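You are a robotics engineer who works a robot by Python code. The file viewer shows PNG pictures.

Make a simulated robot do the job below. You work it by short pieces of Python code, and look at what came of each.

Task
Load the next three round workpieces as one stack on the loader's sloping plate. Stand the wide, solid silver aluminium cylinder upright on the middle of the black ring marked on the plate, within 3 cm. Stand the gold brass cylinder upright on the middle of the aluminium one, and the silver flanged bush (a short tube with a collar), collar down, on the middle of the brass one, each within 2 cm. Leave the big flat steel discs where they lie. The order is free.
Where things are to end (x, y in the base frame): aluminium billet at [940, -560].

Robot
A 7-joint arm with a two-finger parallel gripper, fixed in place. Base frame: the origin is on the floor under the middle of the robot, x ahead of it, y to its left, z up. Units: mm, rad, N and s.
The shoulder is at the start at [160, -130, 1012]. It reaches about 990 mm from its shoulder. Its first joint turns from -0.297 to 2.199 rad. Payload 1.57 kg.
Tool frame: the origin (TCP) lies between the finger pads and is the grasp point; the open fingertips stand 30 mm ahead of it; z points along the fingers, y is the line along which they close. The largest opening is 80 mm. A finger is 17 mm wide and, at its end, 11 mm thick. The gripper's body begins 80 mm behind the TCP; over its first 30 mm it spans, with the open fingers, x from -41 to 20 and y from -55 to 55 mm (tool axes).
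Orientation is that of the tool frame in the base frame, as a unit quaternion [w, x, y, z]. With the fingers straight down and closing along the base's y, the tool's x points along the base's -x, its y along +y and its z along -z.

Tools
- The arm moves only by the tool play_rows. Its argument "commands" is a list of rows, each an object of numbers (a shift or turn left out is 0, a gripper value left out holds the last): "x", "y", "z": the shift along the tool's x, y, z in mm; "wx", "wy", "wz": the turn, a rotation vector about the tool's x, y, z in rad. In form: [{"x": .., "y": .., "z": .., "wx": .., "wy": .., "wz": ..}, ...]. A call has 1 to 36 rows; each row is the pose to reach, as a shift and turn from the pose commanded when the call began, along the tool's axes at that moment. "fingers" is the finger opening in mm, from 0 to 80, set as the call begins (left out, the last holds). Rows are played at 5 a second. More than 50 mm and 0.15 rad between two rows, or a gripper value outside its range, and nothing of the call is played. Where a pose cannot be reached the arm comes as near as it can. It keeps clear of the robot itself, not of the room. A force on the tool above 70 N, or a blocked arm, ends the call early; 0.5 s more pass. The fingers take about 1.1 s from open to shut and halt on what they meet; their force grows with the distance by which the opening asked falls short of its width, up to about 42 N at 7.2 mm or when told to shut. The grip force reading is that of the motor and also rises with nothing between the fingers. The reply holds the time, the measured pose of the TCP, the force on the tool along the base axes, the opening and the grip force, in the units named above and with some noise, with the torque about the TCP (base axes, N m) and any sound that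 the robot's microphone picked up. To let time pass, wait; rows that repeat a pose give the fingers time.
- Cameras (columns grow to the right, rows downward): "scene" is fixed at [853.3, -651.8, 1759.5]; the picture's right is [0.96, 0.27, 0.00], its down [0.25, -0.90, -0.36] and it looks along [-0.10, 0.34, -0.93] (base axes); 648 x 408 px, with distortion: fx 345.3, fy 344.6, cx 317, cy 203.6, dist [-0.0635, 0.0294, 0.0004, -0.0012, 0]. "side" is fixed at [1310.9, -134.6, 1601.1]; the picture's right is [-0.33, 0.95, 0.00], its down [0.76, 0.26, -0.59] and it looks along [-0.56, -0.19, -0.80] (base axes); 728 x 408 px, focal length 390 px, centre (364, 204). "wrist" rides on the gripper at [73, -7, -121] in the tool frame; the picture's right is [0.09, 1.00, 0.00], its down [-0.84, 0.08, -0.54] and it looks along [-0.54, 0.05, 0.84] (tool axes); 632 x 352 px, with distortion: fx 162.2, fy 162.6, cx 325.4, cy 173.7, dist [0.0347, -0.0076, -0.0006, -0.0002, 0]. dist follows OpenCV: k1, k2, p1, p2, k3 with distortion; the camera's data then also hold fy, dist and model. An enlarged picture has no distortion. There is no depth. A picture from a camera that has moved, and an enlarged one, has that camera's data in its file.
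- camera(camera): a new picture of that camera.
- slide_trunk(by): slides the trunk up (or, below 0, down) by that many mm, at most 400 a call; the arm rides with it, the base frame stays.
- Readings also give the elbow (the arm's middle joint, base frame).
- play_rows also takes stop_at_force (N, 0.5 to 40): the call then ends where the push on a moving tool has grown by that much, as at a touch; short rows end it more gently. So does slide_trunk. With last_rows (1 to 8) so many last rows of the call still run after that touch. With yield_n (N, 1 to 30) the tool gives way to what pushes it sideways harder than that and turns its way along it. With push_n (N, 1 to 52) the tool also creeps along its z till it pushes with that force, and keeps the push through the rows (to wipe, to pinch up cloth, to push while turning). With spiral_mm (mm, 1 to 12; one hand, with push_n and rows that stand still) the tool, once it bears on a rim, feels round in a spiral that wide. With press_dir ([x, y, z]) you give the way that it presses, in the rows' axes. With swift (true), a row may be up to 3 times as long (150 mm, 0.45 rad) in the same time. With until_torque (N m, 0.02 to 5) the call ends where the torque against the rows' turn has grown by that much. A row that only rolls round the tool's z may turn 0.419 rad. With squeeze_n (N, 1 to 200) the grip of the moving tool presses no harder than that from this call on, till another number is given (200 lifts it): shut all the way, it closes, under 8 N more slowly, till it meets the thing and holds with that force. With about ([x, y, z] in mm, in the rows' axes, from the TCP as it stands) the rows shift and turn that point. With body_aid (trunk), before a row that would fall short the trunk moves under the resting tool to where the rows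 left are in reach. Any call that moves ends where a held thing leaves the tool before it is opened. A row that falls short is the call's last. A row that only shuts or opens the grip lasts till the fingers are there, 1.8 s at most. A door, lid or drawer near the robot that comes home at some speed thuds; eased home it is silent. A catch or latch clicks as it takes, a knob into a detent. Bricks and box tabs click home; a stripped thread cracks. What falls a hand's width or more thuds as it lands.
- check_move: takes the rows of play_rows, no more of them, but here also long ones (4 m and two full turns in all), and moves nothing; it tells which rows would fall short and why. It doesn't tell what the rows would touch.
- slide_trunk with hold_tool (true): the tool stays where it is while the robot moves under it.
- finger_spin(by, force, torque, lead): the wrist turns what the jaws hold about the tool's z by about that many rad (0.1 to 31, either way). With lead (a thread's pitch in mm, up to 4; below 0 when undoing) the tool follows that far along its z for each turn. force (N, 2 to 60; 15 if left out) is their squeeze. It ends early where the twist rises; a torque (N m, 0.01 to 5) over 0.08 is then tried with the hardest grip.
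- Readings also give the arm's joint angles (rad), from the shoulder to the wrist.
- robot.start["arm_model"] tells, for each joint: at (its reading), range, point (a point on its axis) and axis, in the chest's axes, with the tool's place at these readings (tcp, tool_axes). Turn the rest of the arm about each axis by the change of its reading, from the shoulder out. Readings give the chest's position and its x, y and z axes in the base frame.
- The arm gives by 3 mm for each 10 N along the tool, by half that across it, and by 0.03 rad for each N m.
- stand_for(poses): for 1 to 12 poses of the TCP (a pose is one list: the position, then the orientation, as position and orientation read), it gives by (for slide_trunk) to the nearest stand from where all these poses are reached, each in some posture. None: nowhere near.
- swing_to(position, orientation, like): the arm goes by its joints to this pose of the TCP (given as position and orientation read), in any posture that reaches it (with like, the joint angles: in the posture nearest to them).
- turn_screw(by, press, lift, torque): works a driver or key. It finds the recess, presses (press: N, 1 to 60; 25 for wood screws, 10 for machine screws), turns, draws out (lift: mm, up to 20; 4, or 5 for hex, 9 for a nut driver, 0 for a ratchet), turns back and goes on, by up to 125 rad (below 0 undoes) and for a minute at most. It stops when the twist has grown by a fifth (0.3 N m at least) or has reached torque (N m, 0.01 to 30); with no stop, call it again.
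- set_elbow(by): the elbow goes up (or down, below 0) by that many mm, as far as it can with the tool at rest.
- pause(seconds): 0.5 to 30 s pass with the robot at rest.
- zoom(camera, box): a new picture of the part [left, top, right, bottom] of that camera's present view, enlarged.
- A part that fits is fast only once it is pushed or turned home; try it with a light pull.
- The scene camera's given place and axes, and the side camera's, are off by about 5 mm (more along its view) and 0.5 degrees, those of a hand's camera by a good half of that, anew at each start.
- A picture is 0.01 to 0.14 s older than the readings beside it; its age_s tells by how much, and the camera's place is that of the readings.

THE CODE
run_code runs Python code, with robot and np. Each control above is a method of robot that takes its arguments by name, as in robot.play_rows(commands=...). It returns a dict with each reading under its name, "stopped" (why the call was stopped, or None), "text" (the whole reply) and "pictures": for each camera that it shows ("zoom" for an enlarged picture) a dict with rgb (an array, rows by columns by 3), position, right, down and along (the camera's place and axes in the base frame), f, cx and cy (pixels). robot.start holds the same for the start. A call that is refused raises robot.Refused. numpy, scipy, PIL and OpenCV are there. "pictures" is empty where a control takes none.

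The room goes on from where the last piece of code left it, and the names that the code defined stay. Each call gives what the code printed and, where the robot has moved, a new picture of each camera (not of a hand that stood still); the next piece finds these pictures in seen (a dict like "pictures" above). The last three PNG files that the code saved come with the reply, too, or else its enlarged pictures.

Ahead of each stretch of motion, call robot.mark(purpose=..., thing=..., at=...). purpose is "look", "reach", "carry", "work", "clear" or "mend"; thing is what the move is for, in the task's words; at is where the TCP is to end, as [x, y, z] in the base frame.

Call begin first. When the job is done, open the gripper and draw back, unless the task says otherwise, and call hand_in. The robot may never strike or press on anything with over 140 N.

Request:
begin()

```text
The code runs in /workdir/runs/start0.
t: 0.0
position: [709.0, -35.3, 1131.9]
orientation: [0.0, 0.0, 1.0, 0.0]
force: [0.1, 0.3, -0.6]
ft_torque: [0.01, 0.03, -0.02]
grip_width: 79.9
grasp_force: 0.1
joint angles: [-0.162, 0.414, 0.012, 1.29, -0.005, 1.438, 0.175]
elbow: [354.5, -97.7, 1365.0]
trunk travel left (down, up): [-587.0, 203.0]
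chest position: [161.2, 0.8, 1012.1]
chest axes: [[1.0, 0.0, -0.0005], [0.0, 1.0, -0.0003], [0.0005, 0.0003, 1.0]]
at 0 s; pictures: scene, wrist, side
```

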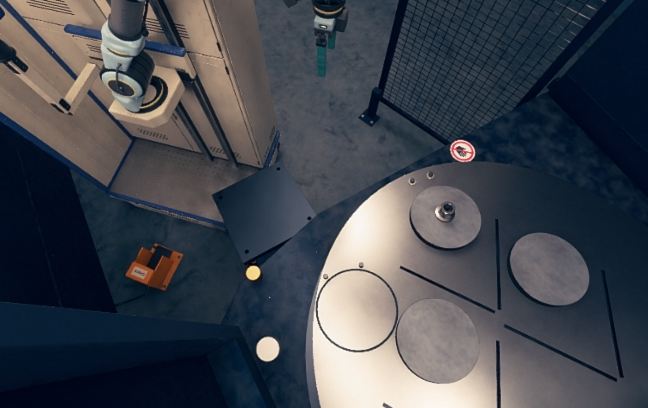

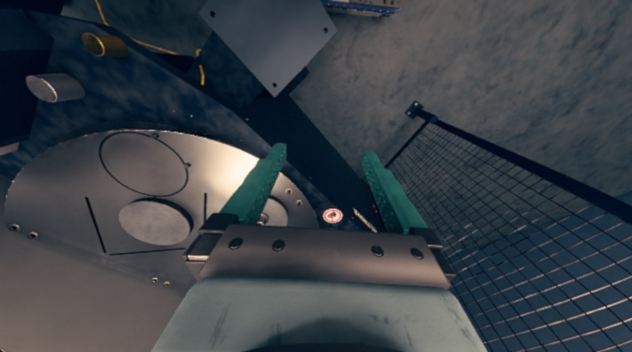

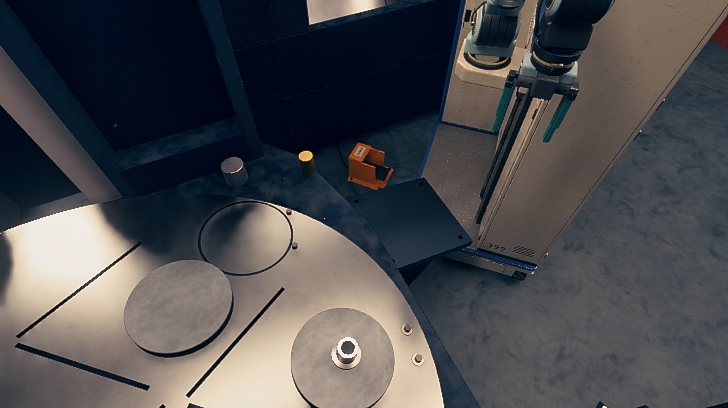

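```python
from PIL import Image
import cv2, pickle
S=robot.start
print(S.keys())
for k,v in S['pictures'].items():
    print(k,{a:b for a,b in v.items() if a!='rgb'})
print(S['arm_model'])
Z={}
def zoom(name,cam,box):
    r=robot.zoom(camera=cam,box=box)
    p=r['pictures']['zoom']; Z[name]=p
    Image.fromarray(p['rgb']).save(name+'.png')
    print(name,p['rgb'].shape,{a:b for a,b in p.items() if a!='rgb'})
    return p
zoom('sc1','scene',[220,250,340,380]);
zoom('sd1','side',[205,135,335,205]);
zoom('sc2','scene',[400,170,500,260]);
```

```text
dict_keys(['stopped', 'text', 't', 'position', 'orientation', 'force', 'ft_torque', 'grip_width', 'grasp_force', 'joint angles', 'elbow', 'trunk travel left (down, up)', 'chest position', 'chest axes', 'pictures', 'arm_model'])
scene {'position': array([ 853.3, -651.8, 1759.5]), 'right': array([0.9632, 0.2687, 0.    ]), 'down': array([ 0.2509, -0.8994, -0.3581]), 'along': array([-0.0962,  0.3449, -0.9337]), 'f': 345.3, 'cx': 317.0, 'cy': 203.6, 'fy': 344.6, 'dist': array([-0.0635,  0.0294,  0.0004, -0.0012,  0.    ]), 'model': 'radial', 'age_s': 0.048}
wrist {'position': array([ 637.6,  -41.9, 1252.1]), 'right': array([-9.140e-02,  9.958e-01,  5.000e-04]), 'down': array([0.838 , 0.0766, 0.5401]), 'along': array([ 0.5379,  0.0498, -0.8416]), 'f': 162.2, 'cx': 325.4, 'cy': 173.7, 'fy': 162.6, 'dist': array([ 0.0347, -0.0076, -0.0006, -0.0002,  0.    ]), 'model': 'radial', 'age_s': 0.025}
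side {'position': array([1310.9, -134.6, 1601.1]), 'right': array([-0.3268,  0.9451,  0.    ]), 'down': array([ 0.7602,  0.2629, -0.5941]), 'along': array([-0.5615, -0.1941, -0.8044]), 'f': 390.2, 'cx': 364.0, 'cy': 204.0, 'age_s': 0.026}
{'at': [-0.16179, 0.41312, 0.01292, 1.2898, -0.00559, 1.43867, 0.17453], 'range': [[-0.2618, 2.16421], [-0.31416, 2.70526], [-2.56563, 2.56563], [0.03491, 2.56563], [-2.86234, 2.86234], [-2.00713, 2.00713], [-3.00197, 3.00197]], 'point': [[-0.5, -130.3, -99.6], [-0.6, -130.3, 0.4], [47.3, -122.5, 111.2], [194.0, -98.1, 353.8], [310.7, -77.7, 377.5], [547.9, -36.0, 345.7], [547.9, -36.0, 275.7]], 'axis': [[0.0005, 0.0003, -1.0], [-0.1611, 0.9869, 0.0002], [0.3957, 0.0644, 0.9161], [-0.1727, 0.985, 0.0053], [0.9763, 0.1719, -0.1311], [-0.1735, 0.9848, -0.0002], [0.0007, 0.0, -1.0]], 'slides': [False, False, False, False, False, False, False], 'tcp': [548.0, -36.0, 120.7], 'tool_axes': [[-1.0, 0.0002, -0.0007], [0.0002, 1.0, 0.0], [0.0007, 0.0, -1.0]]}
sc1 (411, 648, 3) {'position': array([ 853.3, -651.8, 1759.5]), 'right': array([0.9632, 0.2687, 0.    ]), 'down': array([ 0.2509, -0.8994, -0.3581]), 'along': array([-0.0962,  0.3449, -0.9337]), 'f': 1063.5, 'cx': 439.5, 'cy': -143.6, 'age_s': 0.048}
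sd1 (408, 728, 3) {'position': array([1310.9, -134.6, 1601.1]), 'right': array([-0.3268,  0.9451,  0.    ]), 'down': array([ 0.7602,  0.2629, -0.5941]), 'along': array([-0.5615, -0.1941, -0.8044]), 'f': 2185.0, 'cx': 890.4, 'cy': 394.4, 'age_s': 0.026}
sc2 (411, 648, 3) {'position': array([ 853.3, -651.8, 1759.5]), 'right': array([0.9632, 0.2687, 0.    ]), 'down': array([ 0.2509, -0.8994, -0.3581]), 'along': array([-0.0962,  0.3449, -0.9337]), 'f': 1543.0, 'cx': -279.3, 'cy': 153.5, 'age_s': 0.048}
at 0 s; pictures: sc1.png, sd1.png, sc2.png
```

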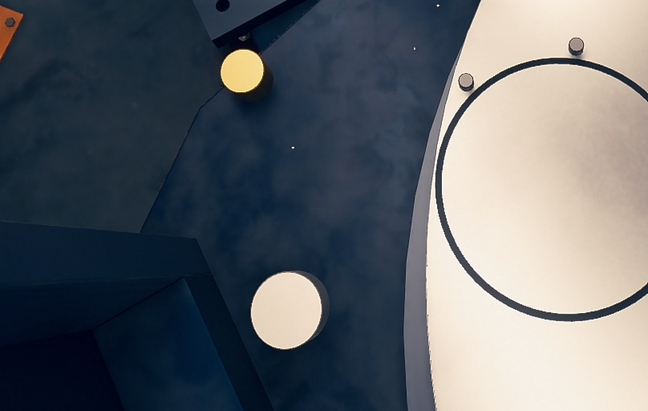

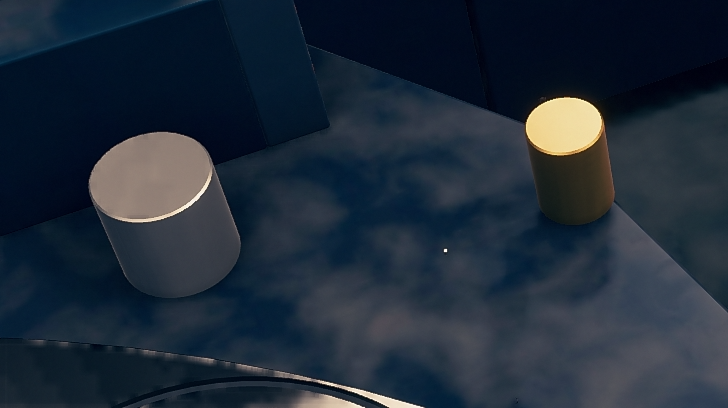

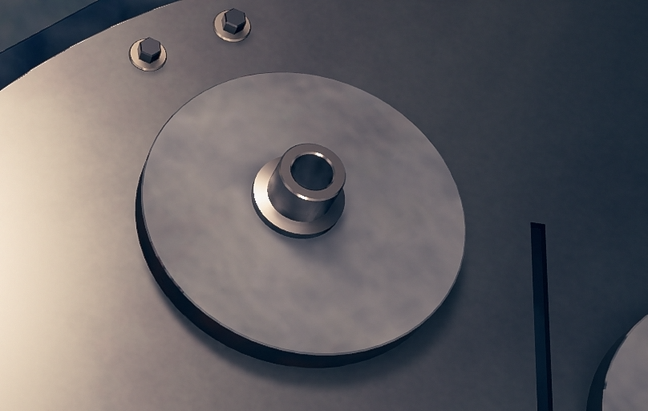

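```python
zoom('sd2','side',[280,295,440,408]);
zoom('sd3','side',[185,190,315,285]);
zoom('sc3','scene',[300,250,420,360]);
```

```text
sd2 (408, 728, 3) {'position': array([1310.9, -134.6, 1601.1]), 'right': array([-0.3268,  0.9451,  0.    ]), 'down': array([ 0.7602,  0.2629, -0.5941]), 'along': array([-0.5615, -0.1941, -0.8044]), 'f': 1408.8, 'cx': 378.4, 'cy': -328.6, 'age_s': 0.026}
sd3 (408, 728, 3) {'position': array([1310.9, -134.6, 1601.1]), 'right': array([-0.3268,  0.9451,  0.    ]), 'down': array([ 0.7602,  0.2629, -0.5941]), 'along': array([-0.5615, -0.1941, -0.8044]), 'f': 1675.7, 'cx': 853.6, 'cy': 60.1, 'age_s': 0.026}
sc3 (411, 648, 3) {'position': array([ 853.3, -651.8, 1759.5]), 'right': array([0.9632, 0.2687, 0.    ]), 'down': array([ 0.2509, -0.8994, -0.3581]), 'along': array([-0.0962,  0.3449, -0.9337]), 'f': 1255.8, 'cx': 164.3, 'cy': -169.2, 'age_s': 0.048}
at 0 s; pictures: sd2.png, sd3.png, sc3.png
```

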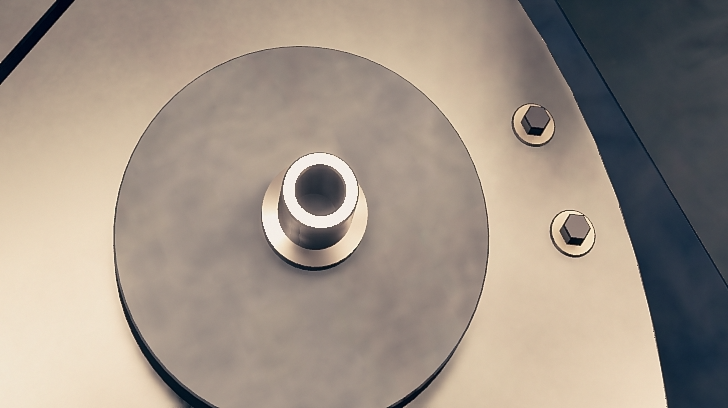

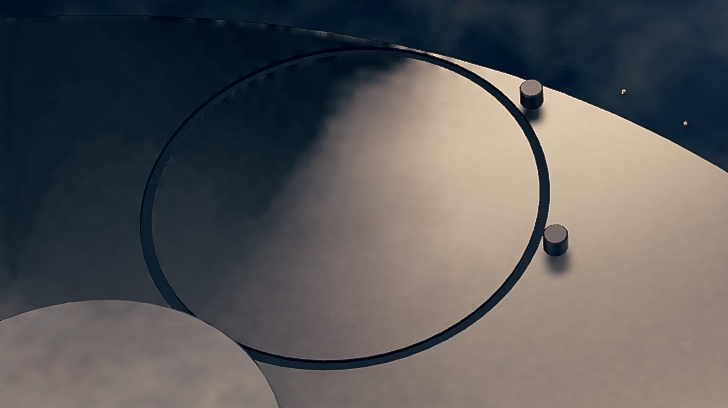

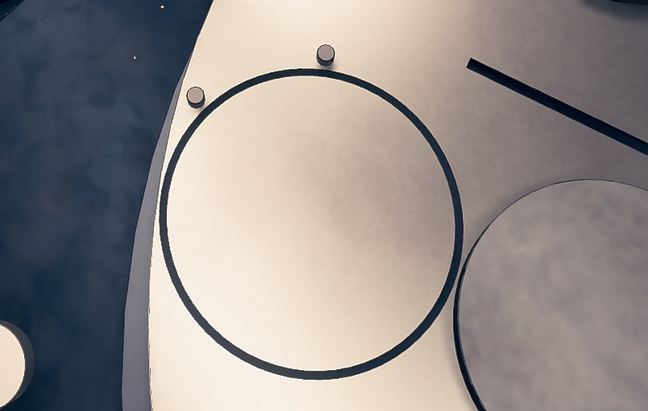

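```python
np.set_printoptions(precision=3,suppress=True,linewidth=150)
for k,v in S['pictures'].items(): Z[k]=v
def ray(p,uv):
    u,v=uv
    if 'dist' in p:
        K=np.array([[p['f'],0,p['cx']],[0,p.get('fy',p['f']),p['cy']],[0,0,1]])
        x,y=cv2.undistortPoints(np.array([[[u,v]]],float),K,np.array(p['dist']))[0,0]
    else:
        x=(u-p['cx'])/p['f'];y=(v-p['cy'])/p['f']
    d=x*np.array(p['right'])+y*np.array(p['down'])+np.array(p['along'])
    return np.array(p['position']),d/np.linalg.norm(d)
def proj(p,P):
    P=np.atleast_2d(P)-p['position']
    x=P@p['right']/(P@p['along']);y=P@p['down']/(P@p['along'])
    if 'dist' in p:
        k1,k2,p1,p2,k3=p['dist'];r2=x*x+y*y;c=1+k1*r2+k2*r2*r2+k3*r2**3
        x,y=x*c+2*p1*x*y+p2*(r2+2*x*x),y*c+p1*(r2+2*y*y)+2*p2*x*y
    return np.c_[x*p['f']+p['cx'],y*p.get('fy',p['f'])+p['cy']]
def tri(*obs):
    A=np.zeros((3,3));b=np.zeros(3);R=[]
    for n,uv in obs:
        o,d=ray(Z[n],uv);M=np.eye(3)-np.outer(d,d);A+=M;b+=M@o;R.append((o,M))
    P=np.linalg.solve(A,b)
    return P,[round(float(np.linalg.norm(M@(P-o))),1) for o,M in R]
pts={'pin1':(('sc3',(195.5,95)),('sd3',(531,88))),
'pin2':(('sc3',(326,52.5)),('sd3',(556,233))),
'bolt1':(('sc2',(149,47)),('sd2',(536,116))),
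'bolt2':(('sc2',(234,17.5)),('sd2',(575.5,225.5))),
'bush':(('sc2',(312.5,171.5)),('sd2',(320.5,190))),
'al':(('sc1',(286,310)),('sd1',(150.5,176))),
'br':(('sc1',(242,70.5)),('sd1',(564,125))),
'sp1':(('sc1',(293,147.5)),('sd1',(445.5,250.5))),
'sp2':(('sc1',(414,48.5)),('sd3',(623.5,91.5))),
'sp3':(('sc1',(438,5.5)),('sd3',(685,123))),
'ring':(('sc3',(311.5,223)),('sd3',(346,205))),
}
for k,v in pts.items(): print(k,*tri(*v))
zoom('w1','wrist',[10,10,230,130]);
zoom('w2','wrist',[70,110,320,260]);
zoom('sd4','side',[0,200,330,408]);
```

```text
pin1 [ 835.041 -498.246  804.032] [0.3, 0.3]
pin2 [ 921.972 -441.18   808.675] [0.2, 0.2]
bolt1 [1017.69  -138.672  790.154] [0.5, 0.5]
bolt2 [1070.336 -101.823  792.502] [0.6, 0.6]
bush [1117.349 -233.093  862.188] [0.2, 0.2]
al [ 739.299 -720.811  792.863] [0.1, 0.1]
br [ 637.213 -542.377  789.524] [0.6, 0.6]
sp1 [ 694.645 -590.829  736.196] [0.3, 0.3]
sp2 [ 778.064 -472.074  737.081] [0.7, 0.7]
sp3 [ 788.952 -425.597  738.936] [0.5, 0.5]
ring [ 939.974 -563.626  799.826] [0.8, 0.8]
w1 (351, 632, 3) {'position': array([ 637.6,  -41.9, 1252.1]), 'right': array([-0.091,  0.996,  0.001]), 'down': array([0.838, 0.077, 0.54 ]), 'along': array([ 0.538,  0.05 , -0.842]), 'f': 453.7, 'cx': 890.1, 'cy': 463.8, 'age_s': 0.025}
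w2 (351, 632, 3) {'position': array([ 637.6,  -41.9, 1252.1]), 'right': array([-0.091,  0.996,  0.001]), 'down': array([0.838, 0.077, 0.54 ]), 'along': array([ 0.538,  0.05 , -0.842]), 'f': 383.4, 'cx': 612.6, 'cy': 149.1, 'age_s': 0.025}
sd4 (408, 728, 3) {'position': array([1310.9, -134.6, 1601.1]), 'right': array([-0.327,  0.945,  0.   ]), 'down': array([ 0.76 ,  0.263, -0.594]), 'along': array([-0.561, -0.194, -0.804]), 'f': 765.3, 'cx': 714.0, 'cy': 7.8, 'age_s': 0.026}
at 0 s; pictures: w1.png, w2.png, sd4.png
```

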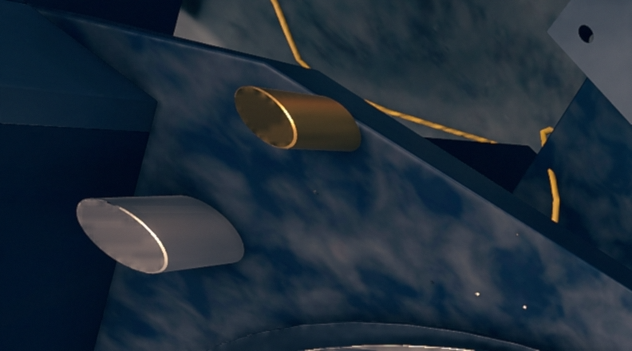

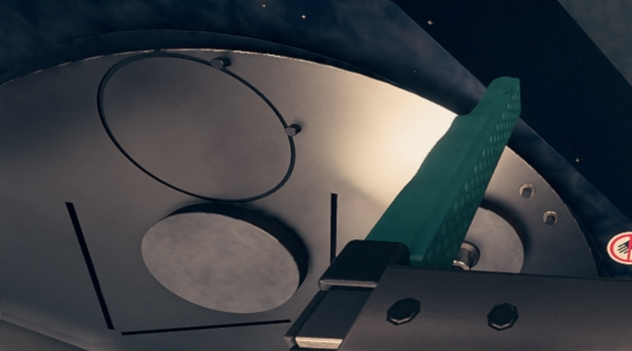

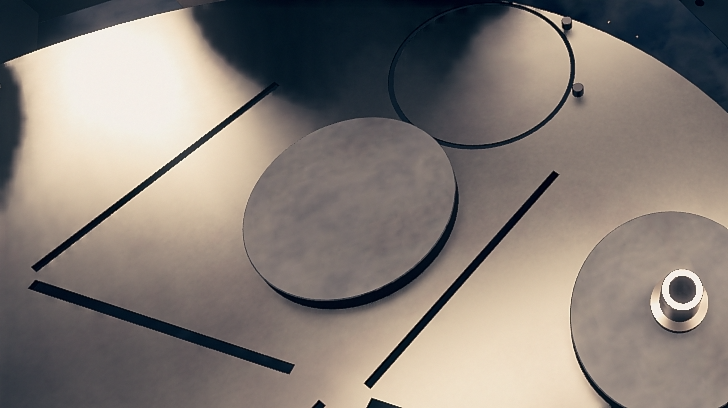

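```python
zoom('sc4','scene',[370,200,648,408]);
zoom('sc5','scene',[120,130,420,408]);
zoom('sd5','side',[100,0,460,260]);
```

```text
sc4 (411, 648, 3) {'position': array([ 853.3, -651.8, 1759.5]), 'right': array([0.963, 0.269, 0.   ]), 'down': array([ 0.251, -0.899, -0.358]), 'along': array([-0.096,  0.345, -0.934]), 'f': 657.2, 'cx': -14.3, 'cy': 7.3, 'age_s': 0.048}
sc5 (411, 648, 3) {'position': array([ 853.3, -651.8, 1759.5]), 'right': array([0.963, 0.269, 0.   ]), 'down': array([ 0.251, -0.899, -0.358]), 'along': array([-0.096,  0.345, -0.934]), 'f': 495.8, 'cx': 393.4, 'cy': 107.9, 'age_s': 0.048}
sd5 (408, 728, 3) {'position': array([1310.9, -134.6, 1601.1]), 'right': array([-0.327,  0.945,  0.   ]), 'down': array([ 0.76 ,  0.263, -0.594]), 'along': array([-0.561, -0.194, -0.804]), 'f': 612.3, 'cx': 495.8, 'cy': 320.1, 'age_s': 0.026}
at 0 s; pictures: sc4.png, sc5.png, sd5.png
```

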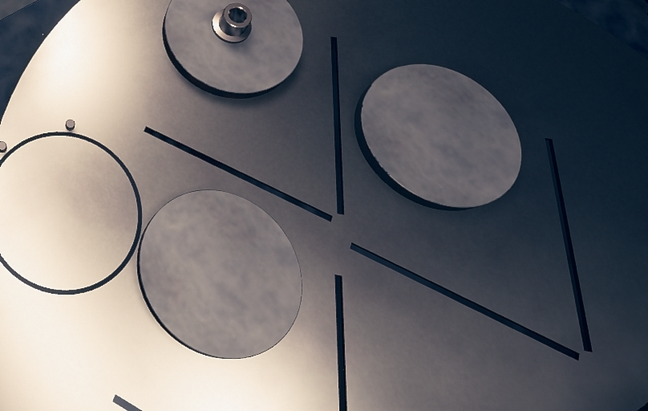

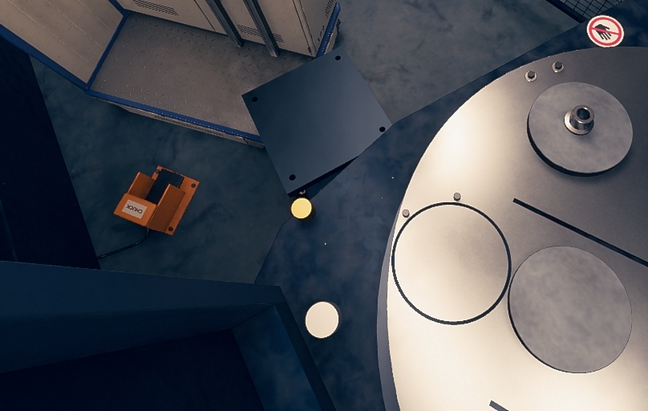

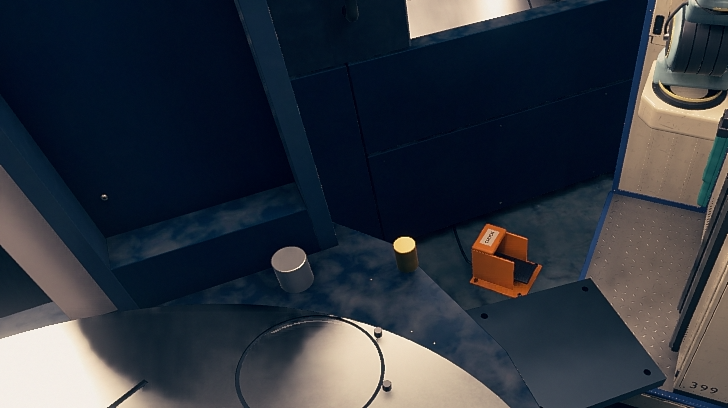

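```python
from scipy.optimize import least_squares
from scipy.ndimage import map_coordinates, gaussian_filter
from scipy.spatial.transform import Rotation as Rot
sl={'s1a':(('sc4',(145.5,129)),('sd4',(556,173))),
's1b':(('sc4',(331.5,218.5)),('sd4',(368,386))),
's2a':(('sc4',(338.5,275.5)),('sd4',(293,369.5))),
's3a':(('sc4',(114,398)),('sd4',(275,85))),
}
PP=[]
for k,v in sl.items():
    P,e=tri(*v);print(k,P,e);PP.append(P)
def basis(n):
    n=n/np.linalg.norm(n);a=np.cross([0,1,0],n);a/=np.linalg.norm(a);return a,np.cross(n,a),n
def circ(c,n,r,N=120):
    a,b,n=basis(np.array(n,float));t=np.linspace(0,2*np.pi,N,endpoint=False)
    return np.array(c)+r*(np.outer(np.cos(t),a)+np.outer(np.sin(t),b))
def onplane(name,uv,c,n):
    o,d=ray(Z[name],uv);return o+d*((np.array(c)-o)@n)/(d@n)
def edges(name,c,n,r,w=6,sign=0,N=120,thr=4):
    p=Z[name];img=p['rgb'].astype(float)
    uv=proj(p,circ(c,n,r,N));cc=proj(p,c)[0]
    tg=np.roll(uv,-1,0)-np.roll(uv,1,0);nr=np.c_[tg[:,1],-tg[:,0]];nr/=np.linalg.norm(nr,axis=1)[:,None]
    nr*=np.sign(((uv-cc)*nr).sum(1))[:,None]
    g=gaussian_filter(img.mean(2),0.8);out=[]
    s=np.arange(-w,w+.01,.25)
    for q,m in zip(uv,nr):
        L=q+np.outer(s,m)
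        if L.min()<1 or L[:,0].max()>img.shape[1]-2 or L[:,1].max()>img.shape[0]-2: continue
        pr=map_coordinates(g,[L[:,1],L[:,0]],order=1);d=np.gradient(pr,.25)
        d=np.abs(d) if sign==0 else d*sign
        d=gaussian_filter(d,2)
        i=d.argmax()
        if d[i]>thr and 0<i<len(s)-1: out.append(L[i])
    return np.array(out)
def fitc(names,c,n,r,sign=0,ws=(10,5,3),fixn=False,thr=4,fixz=False):
    c=np.array(c,float);n=np.array(n,float)/n[2]
    for w in ws:
        E={k:edges(k,c,n,r,w,sign,thr=thr) for k in names}
        RY={k:(Z[k]['position'],np.array([ray(Z[k],u)[1] for u in E[k]])) for k in names if len(E[k])}
        n0=n.copy();c0=c.copy()
        def res(x):
            nn=n0 if fixn else np.array([x[3],x[4],1]);o=[]
            for k,(O,D) in RY.items():
                Q=O+D*(((x[:3]-O)@nn)/(D@nn))[:,None]
                o.append(np.linalg.norm(Q-x[:3],axis=1)-x[5])
            if fixz:o.append([100*(x[2]-c0[2])])
            return np.concatenate(o)
        f=least_squares(res,np.r_[c,n[:2],r],loss='cauchy',f_scale=0.4)
        c=f.x[:3];r=f.x[5]
        if not fixn:n=np.array([f.x[3],f.x[4],1])
    nu=n/np.linalg.norm(n)
    print(names,'c',c,'n',nu,'tilt',round(np.degrees(np.arccos(nu[2])),2),'r',round(r,2),'med',round(np.median(abs(f.fun)),2),{k:len(E[k]) for k in E})
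    return c,nu,r
def draw(name,curves,out=None,sc=1):
    im=Z[name]['rgb'].copy()
    im=cv2.resize(im,None,fx=sc,fy=sc,interpolation=cv2.INTER_CUBIC)
    for C in curves:
        for u in proj(Z[name],C):
            cv2.circle(im,(int(round((u[0]+.5)*sc-.5)),int(round((u[1]+.5)*sc-.5))),1 if sc>1 else 0,(0,255,0),-1)
    Image.fromarray(im).save((out or name+'_d')+'.png')
PP.append(tri(*pts['ring'])[0]);PP=np.array(PP)
A=np.c_[PP[:,:2]-[940,-560],np.ones(len(PP))];co=np.linalg.lstsq(A,PP[:,2],rcond=None)[0];print(co,A@co-PP[:,2])
```

```text
s1a [1029.267 -418.836  804.33 ] [0.3, 0.3]
s1b [1285.039 -477.643  836.104] [0.9, 0.9]
s2a [1296.191 -547.48   843.133] [1.3, 1.3]
s3a [1047.57  -762.543  836.132] [0.2, 0.2]
[  0.118  -0.09  803.288] [-3.171  0.443  0.981 -2.037  3.784]
at 0 s; pictures: none, as the robot has not moved
```

```python
n0=np.array([-0.118,0.09,1]);n0/=np.linalg.norm(n0)
ro=fitc(['sc3','sd3'],[940,-563,801],n0,114,sign=1,thr=2)
ri=fitc(['sc3','sd3'],[940,-563,801],n0,107,sign=-1,thr=2)
c,e=tri(('sc2',(303,213)),('sd2',(302,232)));print(c,e)
d1=fitc(['sc2','sd2'],c,n0,108,ws=(12,6,3,2),thr=2)
c,e=tri(('sc4',(221,273)),('sd4',(350,208)));print(c,e)
d2=fitc(['sc4','sd4'],c,n0,108,ws=(8,5,3,2),thr=2)
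al=fitc(['sc1','sd1'],[739.3,-720.8,792.9],[0,0,1],31,sign=-1,ws=(5,3,2))
br=fitc(['sc1','sd1'],[637.2,-542.4,789.5],[0,0,1],20,sign=-1,ws=(5,3,2))
bu=fitc(['sc2','sd2'],[1117.3,-233.1,862.2],n0,19.5,ws=(4,3,2))
draw('sd2',[circ(*d1),circ(*bu)],sc=2);draw('sd3',[circ(*ro),circ(*ri)],sc=2);draw('sd1',[circ(*al),circ(*br)],sc=2)
```

```text
['sc3', 'sd3'] c [ 936.902 -560.043  807.668] n [-0.106  0.09   0.99 ] tilt 8.0 r 109.58 med 0.14 {'sc3': 120, 'sd3': 111}
['sc3', 'sd3'] c [ 936.778 -560.018  809.429] n [-0.095  0.105  0.99 ] tilt 8.16 r 103.89 med 0.14 {'sc3': 120, 'sd3': 99}
[1129.038 -241.193  815.079] [0.5, 0.5]
['sc2', 'sd2'] c [1124.726 -244.341  817.728] n [-0.12   0.026  0.992] tilt 7.05 r 102.36 med 0.16 {'sc2': 92, 'sd2': 67}
[1148.725 -585.995  848.066] [0.5, 0.5]
['sc4', 'sd4'] c [1144.245 -583.982  854.455] n [-0.075  0.085  0.994] tilt 6.52 r 100.72 med 0.26 {'sc4': 101, 'sd4': 85}
['sc1', 'sd1'] c [ 739.069 -720.597  792.946] n [0.01 0.02 1.  ] tilt 1.27 r 29.59 med 0.12 {'sc1': 120, 'sd1': 105}
['sc1', 'sd1'] c [ 636.383 -541.847  788.958] n [-0.038  0.058  0.998] tilt 3.98 r 19.65 med 0.2 {'sc1': 120, 'sd1': 60}
['sc2', 'sd2'] c [1117.033 -233.305  862.165] n [-0.13   0.024  0.991] tilt 7.6 r 19.43 med 0.2 {'sc2': 112, 'sd2': 117}
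at 0 s; pictures: sd2_d.png, sd3_d.png, sd1_d.png
```

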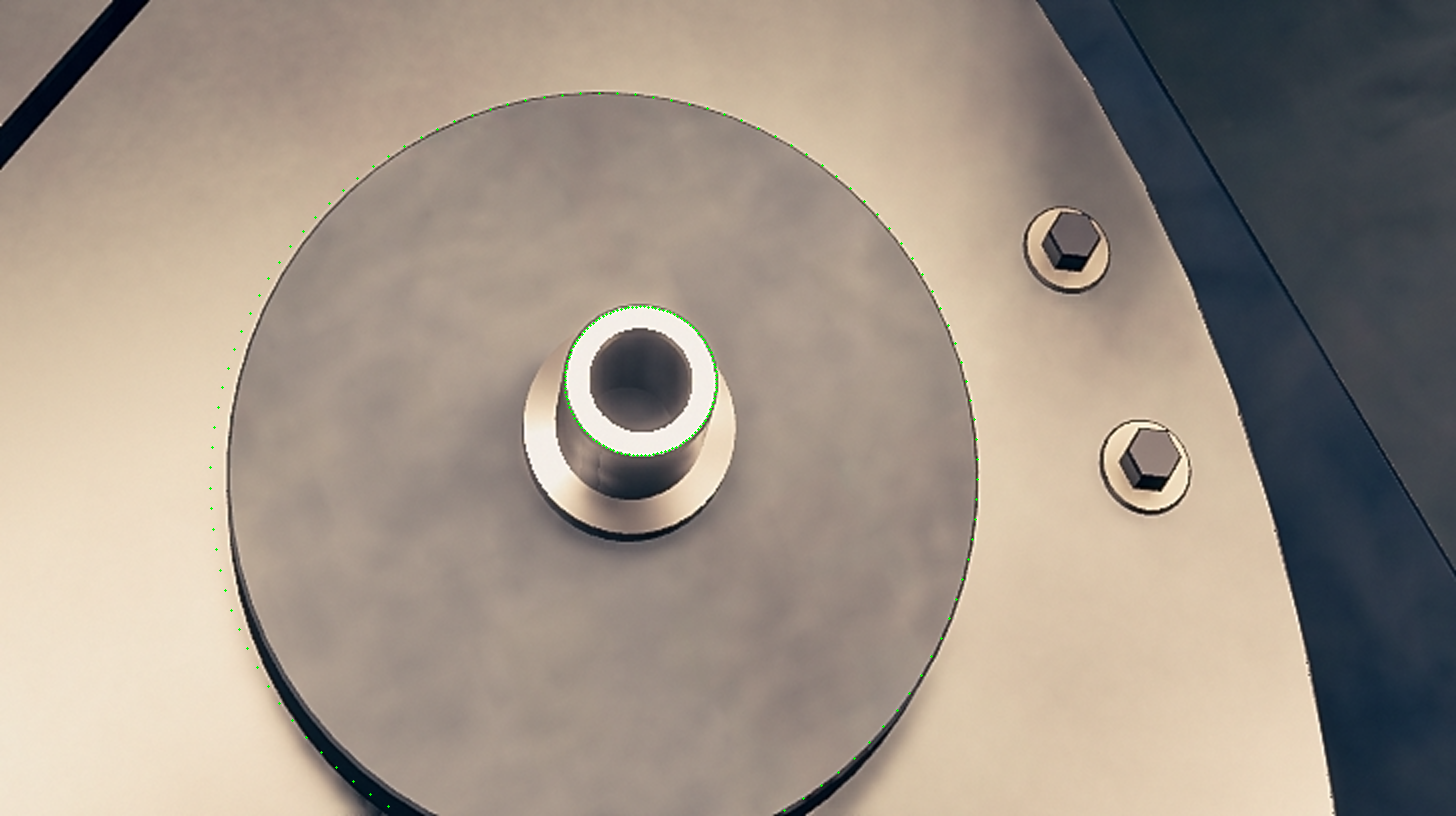

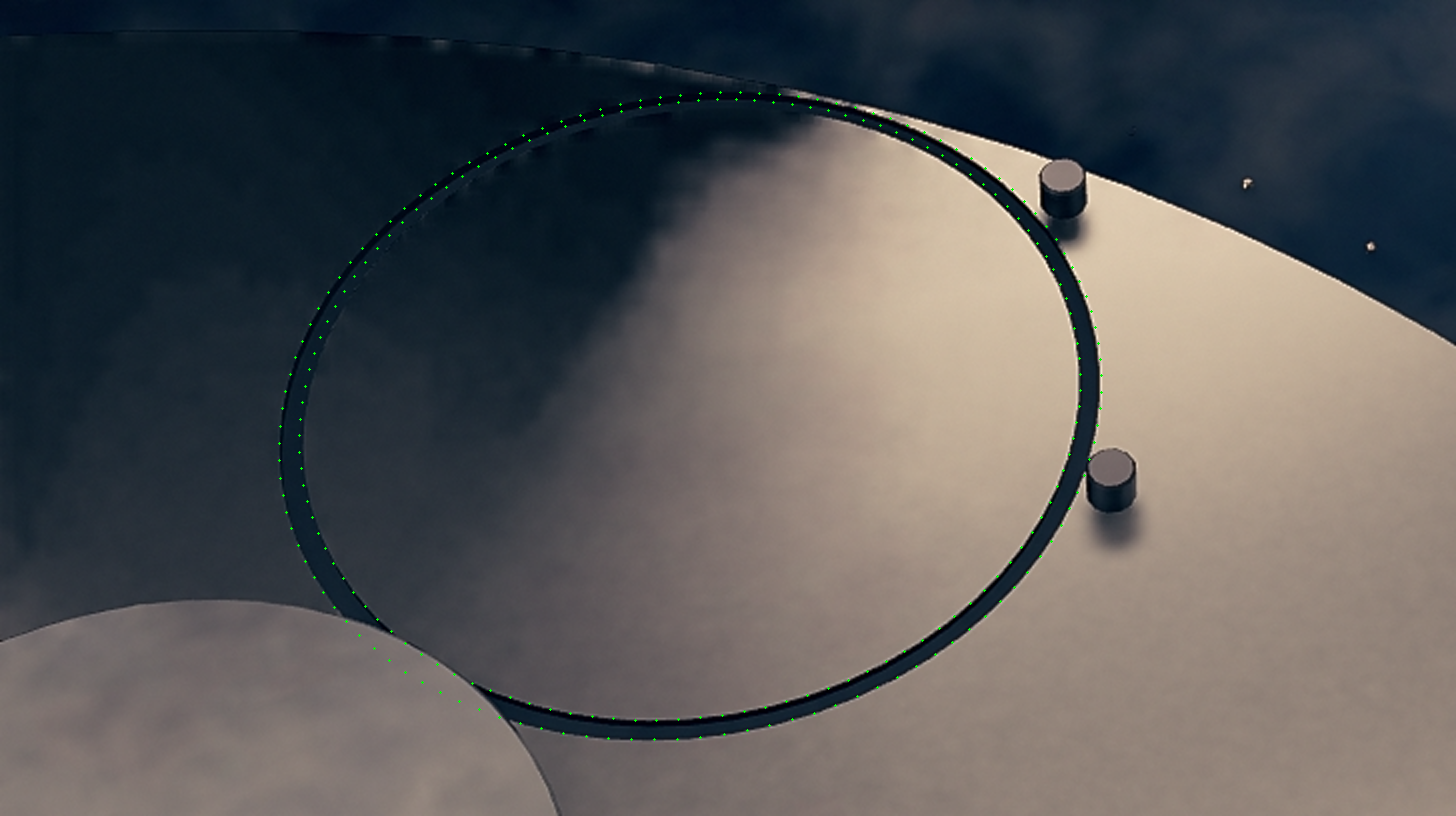

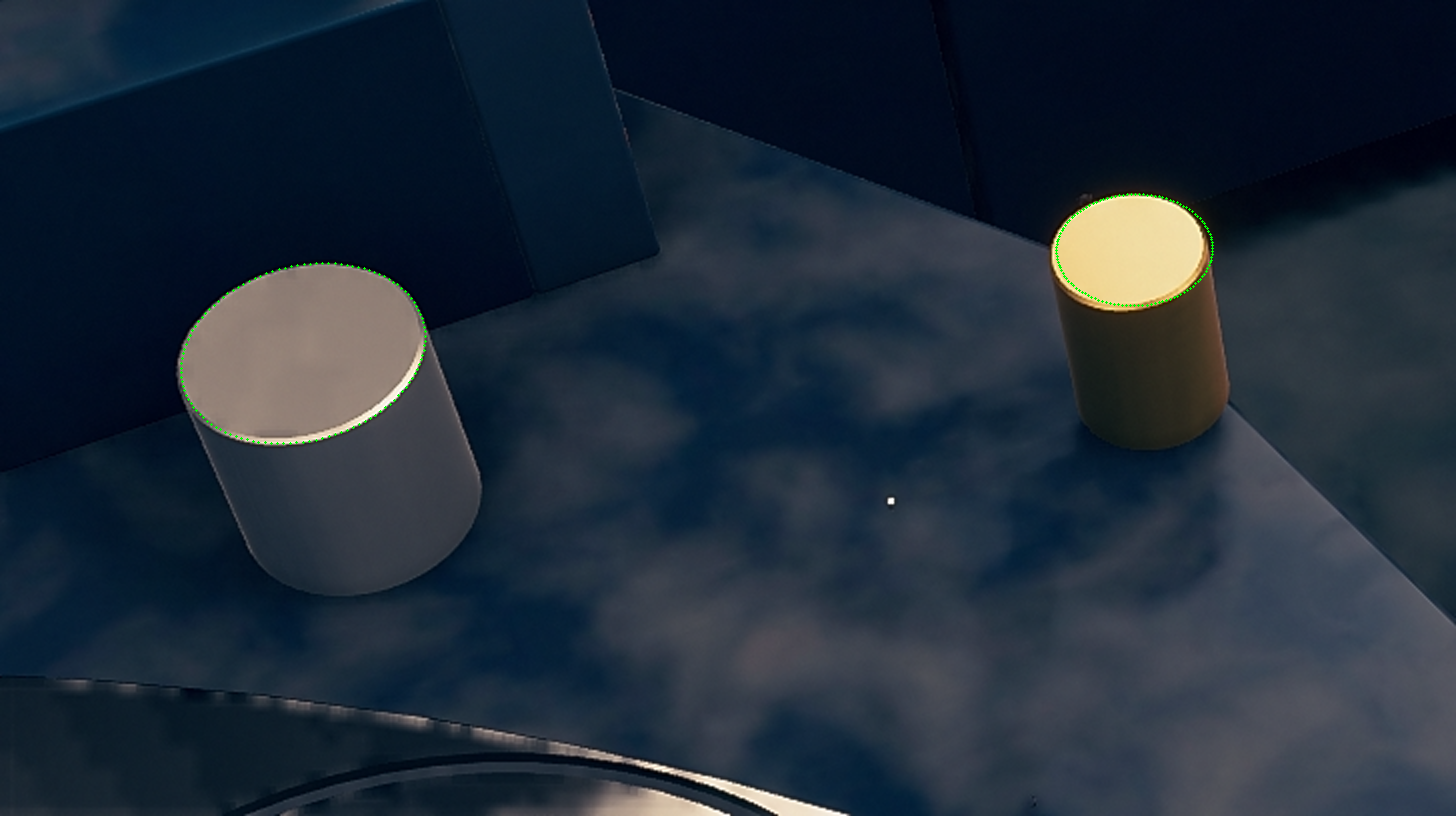

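```python
A=np.c_[PP[:4,:2]-[938,-560],np.ones(4)];co=np.linalg.lstsq(A,PP[:4,2],rcond=None)[0];print(co,A@co-PP[:4,2])
npl=np.array([-0.107,0.089,1]);npl/=np.linalg.norm(npl)
up=np.array([0,0,1.])
for nm,uv in [('sd1',(329,127)),('sd1',(268,146)),('sd1',(0,236)),('sd5',(130,308)),('sc1',(272,410)),('sc1',(196,239)),('w1',(157,100))]:
    print(nm,uv,onplane(nm,uv,[0,0,735],up))
print('plate corners',tri(('sc5',(288,194)),('sd5',(467,309))),tri(('sc5',(242,95)),('sd5',(590,279))),tri(('sc5',(342,50)),('sd5',(666,378))))
cur=[circ([739.2,-720.7,z],up,30,60) for z in (792,735)]+[circ([637,-542.3,z],up,20,60) for z in (788,735)]
draw('sd1',cur,sc=2);draw('w1',cur,sc=2)
bt=np.array([1117.1,-233.3,862.2])
cur=[circ(bt,npl,20,60),circ(bt-38*npl,npl,20,60),circ(bt-38*npl,npl,29,60),circ(bt-45*npl,npl,29,60)]
draw('sc2',cur,sc=2)
```

```text
[  0.104  -0.087 807.145] [ 0.022 -0.099  0.096 -0.019]
sd1 (329, 127) [ 635.524 -689.872  735.   ]
sd1 (268, 146) [ 658.753 -714.304  735.   ]
sd1 (0, 236) [ 760.936 -815.225  735.   ]
sd5 (130, 308) [ 894.288 -969.294  735.   ]
sc1 (272, 410) [ 746.014 -803.264  735.   ]
sc1 (196, 239) [ 634.933 -690.548  735.   ]
w1 (157, 100) [ 643.128 -698.938  735.   ]
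plate corners (array([ 520.101, -480.627,  477.25 ]), [2.4, 2.4]) (array([ 276.377, -236.269,  410.831]), [2.6, 2.6]) (array([508.521,  -7.732, 406.143]), [4.0, 4.0])
at 0 s; pictures: sd1_d.png, w1_d.png, sc2_d.png
```

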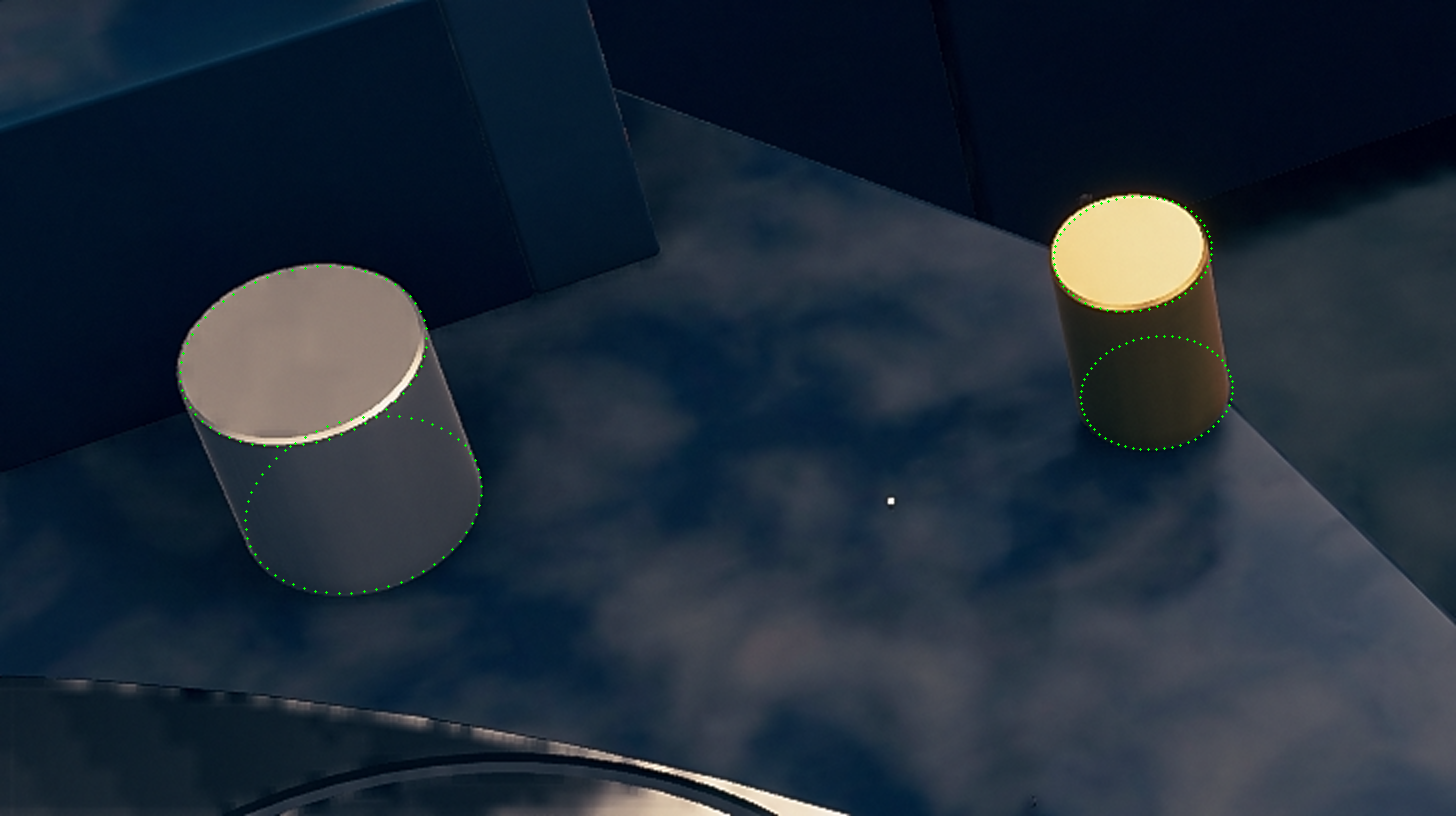

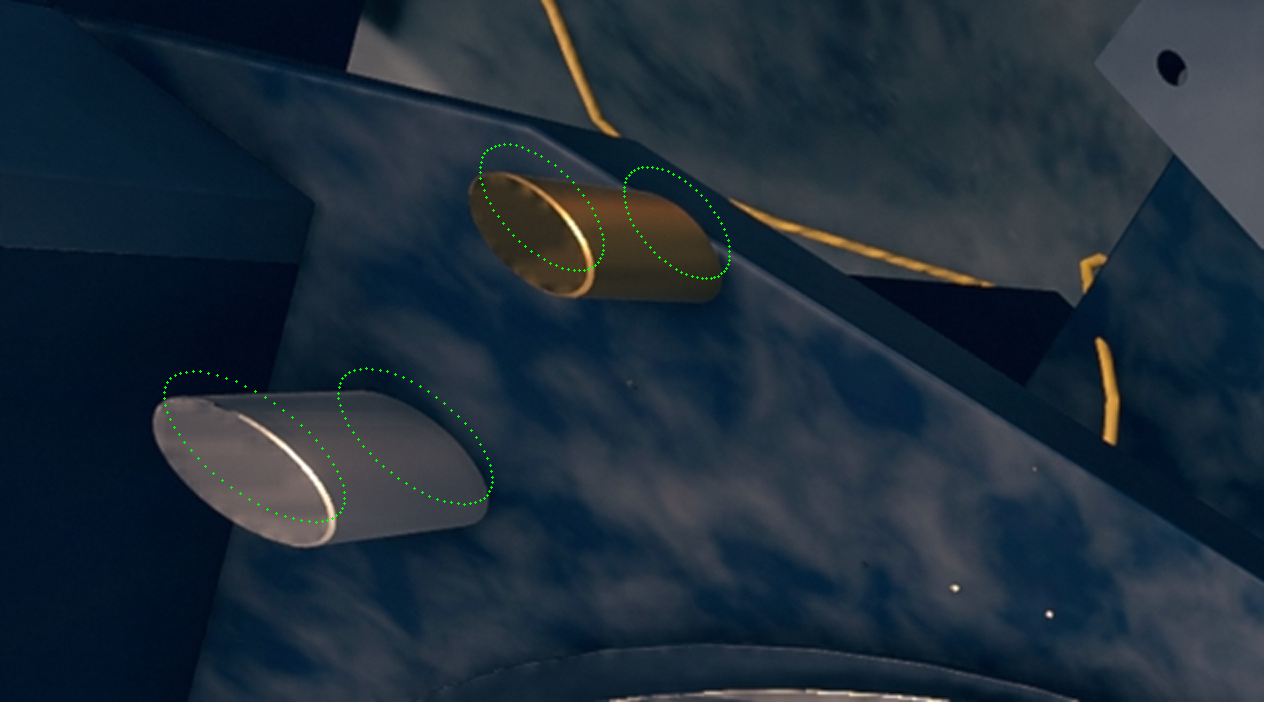

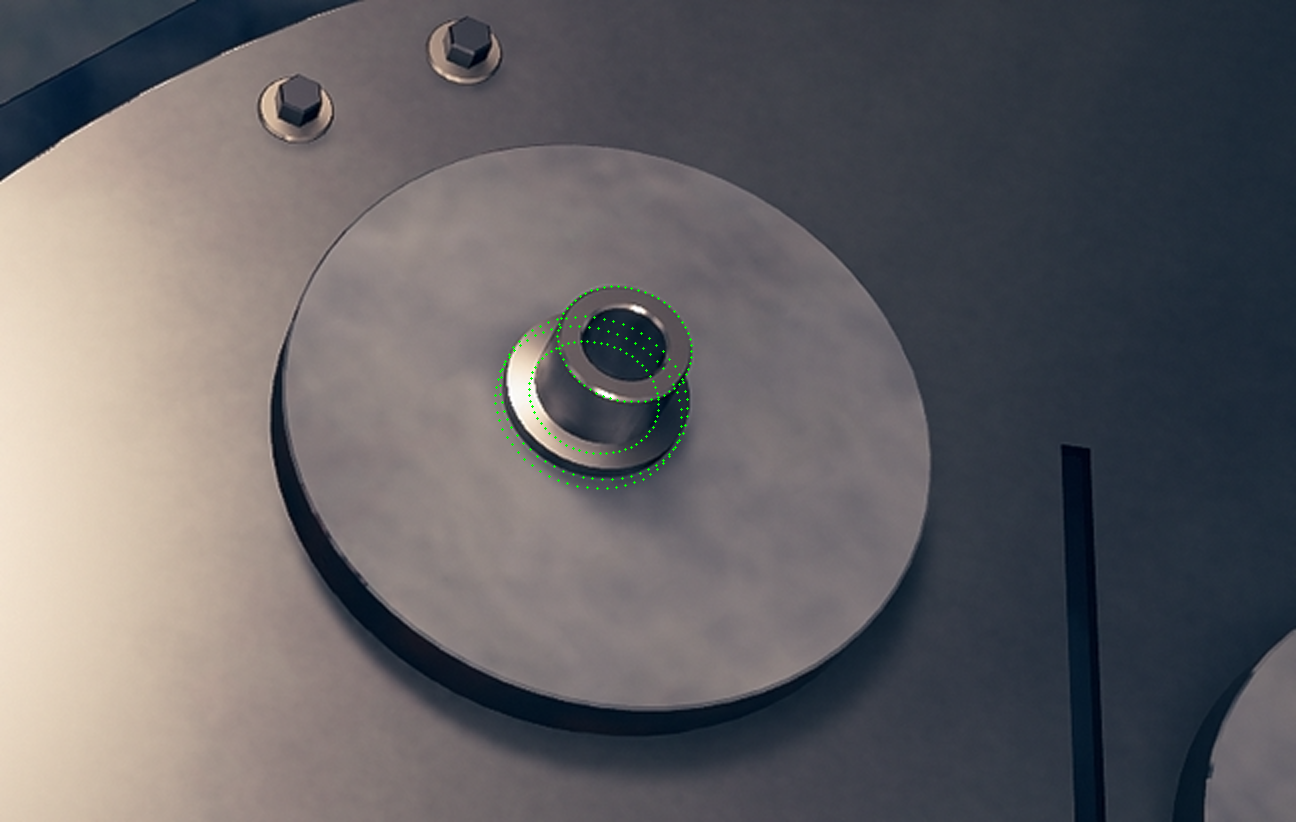

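```python
zoom('g1','scene',[270,0,390,85]);
zoom('g2','side',[460,0,640,150]);
zoom('g3','scene',[0,0,220,140]);
```

```text
g1 (411, 648, 3) {'position': array([ 853.3, -651.8, 1759.5]), 'right': array([0.963, 0.269, 0.   ]), 'down': array([ 0.251, -0.899, -0.358]), 'along': array([-0.096,  0.345, -0.934]), 'f': 1593.8, 'cx': 261.5, 'cy': 963.4, 'age_s': 0.048}
g2 (408, 728, 3) {'position': array([1310.9, -134.6, 1601.1]), 'right': array([-0.327,  0.945,  0.   ]), 'down': array([ 0.76 ,  0.263, -0.594]), 'along': array([-0.561, -0.194, -0.804]), 'f': 1061.3, 'cx': -141.9, 'cy': 554.9, 'age_s': 0.026}
g3 (411, 648, 3) {'position': array([ 853.3, -651.8, 1759.5]), 'right': array([0.963, 0.269, 0.   ]), 'down': array([ 0.251, -0.899, -0.358]), 'along': array([-0.096,  0.345, -0.934]), 'f': 966.7, 'cx': 918.5, 'cy': 590.2, 'age_s': 0.048}
at 0 s; pictures: g1.png, g2.png, g3.png
```

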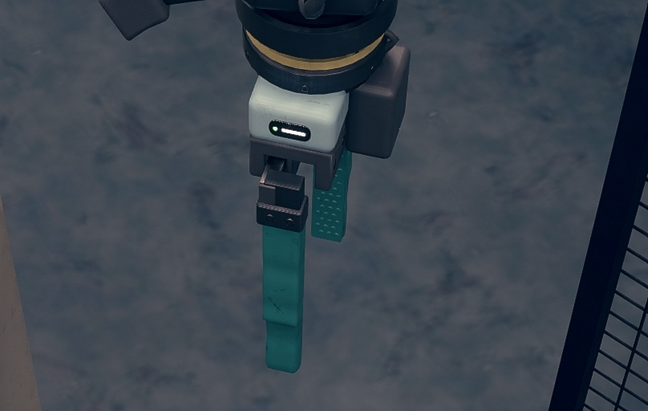

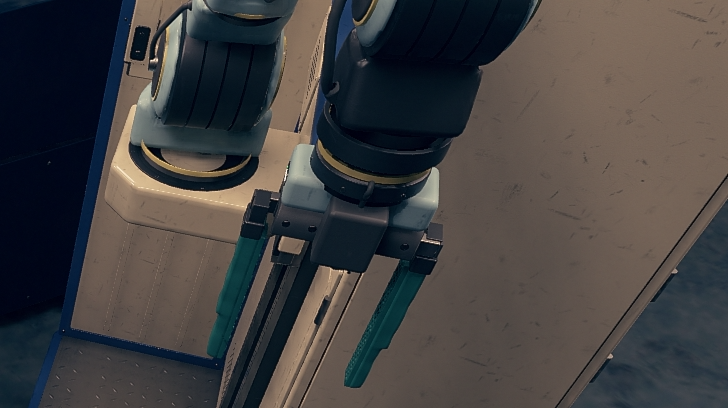

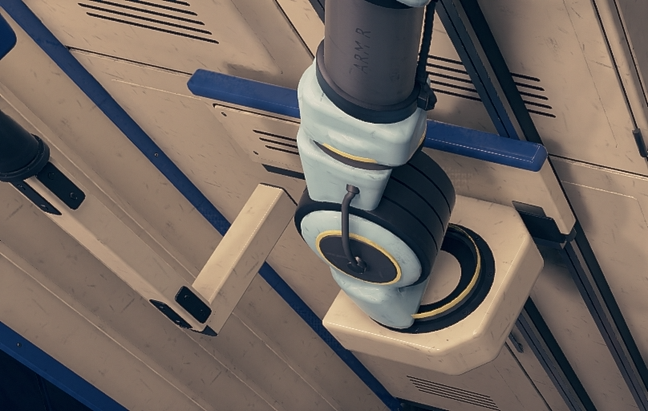

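```python
print(proj(Z['g1'],[[709,-86.3,1101.9],[709,4.7,1101.9]]),proj(Z['g2'],[[717.5,-80.8,1101.9],[717.5,10.2,1101.9]]))
print('lathe floor',onplane('sd5',(390,243),[0,0,0],up),onplane('sd5',(612,180),[0,0,0],up))
AM=S['arm_model'];q0=np.array(AM['at']);JP=np.array(AM['point']);JA=np.array(AM['axis']);RG=np.array(AM['range'])
CH=np.array(S['chest position'])
def fk(q,ch=None):
    ch=CH if ch is None else ch
    R=np.eye(3);t=np.zeros(3);P=[]
    for i in range(7):
        P.append(R@JP[i]+t+ch)
        Ri=Rot.from_rotvec(JA[i]/np.linalg.norm(JA[i])*(q[i]-q0[i])).as_matrix()
        t=R@(JP[i]-Ri@JP[i])+t;R=R@Ri
    return R@np.array(AM['tcp'])+t+ch,R@np.array(AM['tool_axes']).T,np.array(P)
def ik(p,R,qi,ch=None,w=3.):
    def res(q):
        a,b,_=fk(q,ch);return np.r_[a-p,300*Rot.from_matrix(b@R.T).as_rotvec(),w*(q-qi)]
    f=least_squares(res,np.clip(qi,RG[:,0]+1e-3,RG[:,1]-1e-3),bounds=(RG[:,0],RG[:,1]))
    return f.x,np.linalg.norm(f.fun[:6])
def ori(az,tilt):
    az,t=np.radians([az,tilt]);h=np.array([np.cos(az),np.sin(az),0])
    z=h*np.sin(t)-up*np.cos(t);y=np.cross(up,h);return np.c_[np.cross(y,z),y,z]
def Rn(n):
    a=np.cross(up,n);return Rot.from_rotvec(a/np.linalg.norm(a)*np.arccos(n[2])).as_matrix()
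RP=Rn(npl)
for j4 in (0.035,0.2,0.4,0.6,0.8,1.0):
    q=q0.copy();q[3]=j4;P=fk(q)[2];print(j4,np.linalg.norm(P[5]-P[1]))
def show(nm,p,R,qi=q0,ch=None):
    q,e=ik(np.array(p,float),R,qi,ch);P=fk(q,ch)[2];print(nm,'err',round(e,1),'q',q,'d',round(np.linalg.norm(np.array(p)-225*R[:,2]-P[1])),'el',P[3].round(),'wr',P[5].round());return q
for az,t in [(-90,45),(-80,40),(-80,45),(-75,45)]:
    show(f'al {az} {t}',[742,-724,773],ori(az,t))
for az,t in [(-30,35),(-30,40),(-45,45),(-55,45),(-60,50)]:
    show(f'ring {az} {t}',np.array([940,-560,807])+40*npl,RP@ori(az,t))
for az,t in [(-6,55),(-6,60),(-6,65),(-6,70)]:
  for dz in (0,-80):
    show(f'bush {az} {t} {dz}',bt-12*npl,RP@ori(az,t),ch=CH+[0,0,dz])
```

```text
[[286.6   364.306]
 [331.295 233.625]] [[216.751 349.201]
 [354.884 379.99 ]]
lathe floor [  -7.466 -991.578    0.   ] [-599.169 -313.991   -0.   ]
0.035 761.3521079998103
0.2 764.1146525795967
0.4 760.5200660816572
0.6 749.3539259814853
0.8 730.7290485176724
1.0 704.8337837726826
al -90 45 err 0.1 q [ 0.406  1.389 -0.69   0.799 -0.046  0.625  1.185] d 731 el [ 520. -311. 1056.] wr [ 742. -565.  932.]
al -80 40 err 0.1 q [ 0.458  1.311 -0.579  0.89   0.05   0.51   0.873] d 720 el [ 508. -324. 1084.] wr [ 717. -582.  945.]
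al -80 45 err 0.1 q [ 0.385  1.333 -0.695  0.96   0.09   0.413  0.923] d 710 el [ 521. -302. 1078.] wr [ 714. -567.  932.]
al -75 45 err 0.1 q [ 0.398  1.301 -0.657  1.02   0.14   0.323  0.776] d 702 el [ 517. -305. 1090.] wr [ 701. -570.  932.]
ring -30 35 err 0.1 q [ 0.472  1.204 -0.059  0.786  0.003  0.407  0.041] d 732 el [ 507. -309. 1121.] wr [ 805. -476. 1012.]
ring -30 40 err 0.1 q [ 0.47   1.17  -0.058  0.901 -0.02   0.239  0.063] d 719 el [ 504. -306. 1134.] wr [ 793. -470.  998.]
ring -45 45 err 0.1 q [ 0.233  1.224 -0.495  0.932  0.097  0.187  0.498] d 714 el [ 536. -238. 1117.] wr [ 808. -431.  982.]
ring -55 45 err 0.1 q [ 0.167  1.294 -0.651  0.837  0.035  0.337  0.822] d 726 el [ 547. -219. 1093.] wr [ 829. -413.  983.]
ring -60 50 err 0.1 q [ 0.089  1.364 -0.833  0.834  0.039  0.34   1.036] d 727 el [ 556. -194. 1070.] wr [ 835. -395.  968.]
bush -6 55 0 err 3.4 q [ 0.093  1.541 -0.053  0.22  -0.081  0.304  0.063] d 768 el [ 563. -169.  986.] wr [ 919. -204.  957.]
bush -6 55 -80 err 1.9 q [ 0.094  1.431 -0.038  0.233 -0.07   0.403  0.034] d 766 el [ 563. -169.  950.] wr [ 921. -204.  957.]
bush -6 60 0 err 0.2 q [ 0.081  1.479 -0.099  0.403 -0.084  0.1    0.112] d 761 el [ 564. -166. 1011.] wr [ 914. -205.  940.]
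bush -6 60 -80 err 0.1 q [ 0.086  1.337 -0.062  0.48  -0.09   0.165  0.077] d 757 el [ 560. -166.  988.] wr [ 914. -205.  940.]
bush -6 65 0 err 0.1 q [ 0.063  1.457 -0.165  0.507 -0.025 -0.067  0.116] d 756 el [ 564. -161. 1020.] wr [ 907. -206.  921.]
bush -6 65 -80 err 0.1 q [ 0.072  1.311 -0.109  0.59  -0.074 -0.006  0.104] d 750 el [ 558. -162.  999.] wr [ 907. -206.  921.]
bush -6 70 0 err 0.1 q [ 0.057  1.463 -0.179  0.552  0.036 -0.203  0.071] d 753 el [ 564. -160. 1018.] wr [ 901. -207.  902.]
bush -6 70 -80 err 0.1 q [ 0.059  1.309 -0.147  0.652 -0.028 -0.151  0.094] d 745 el [ 559. -159. 1000.] wr [ 901. -207.  902.]
at 0 s; pictures: none, as the robot has not moved
```

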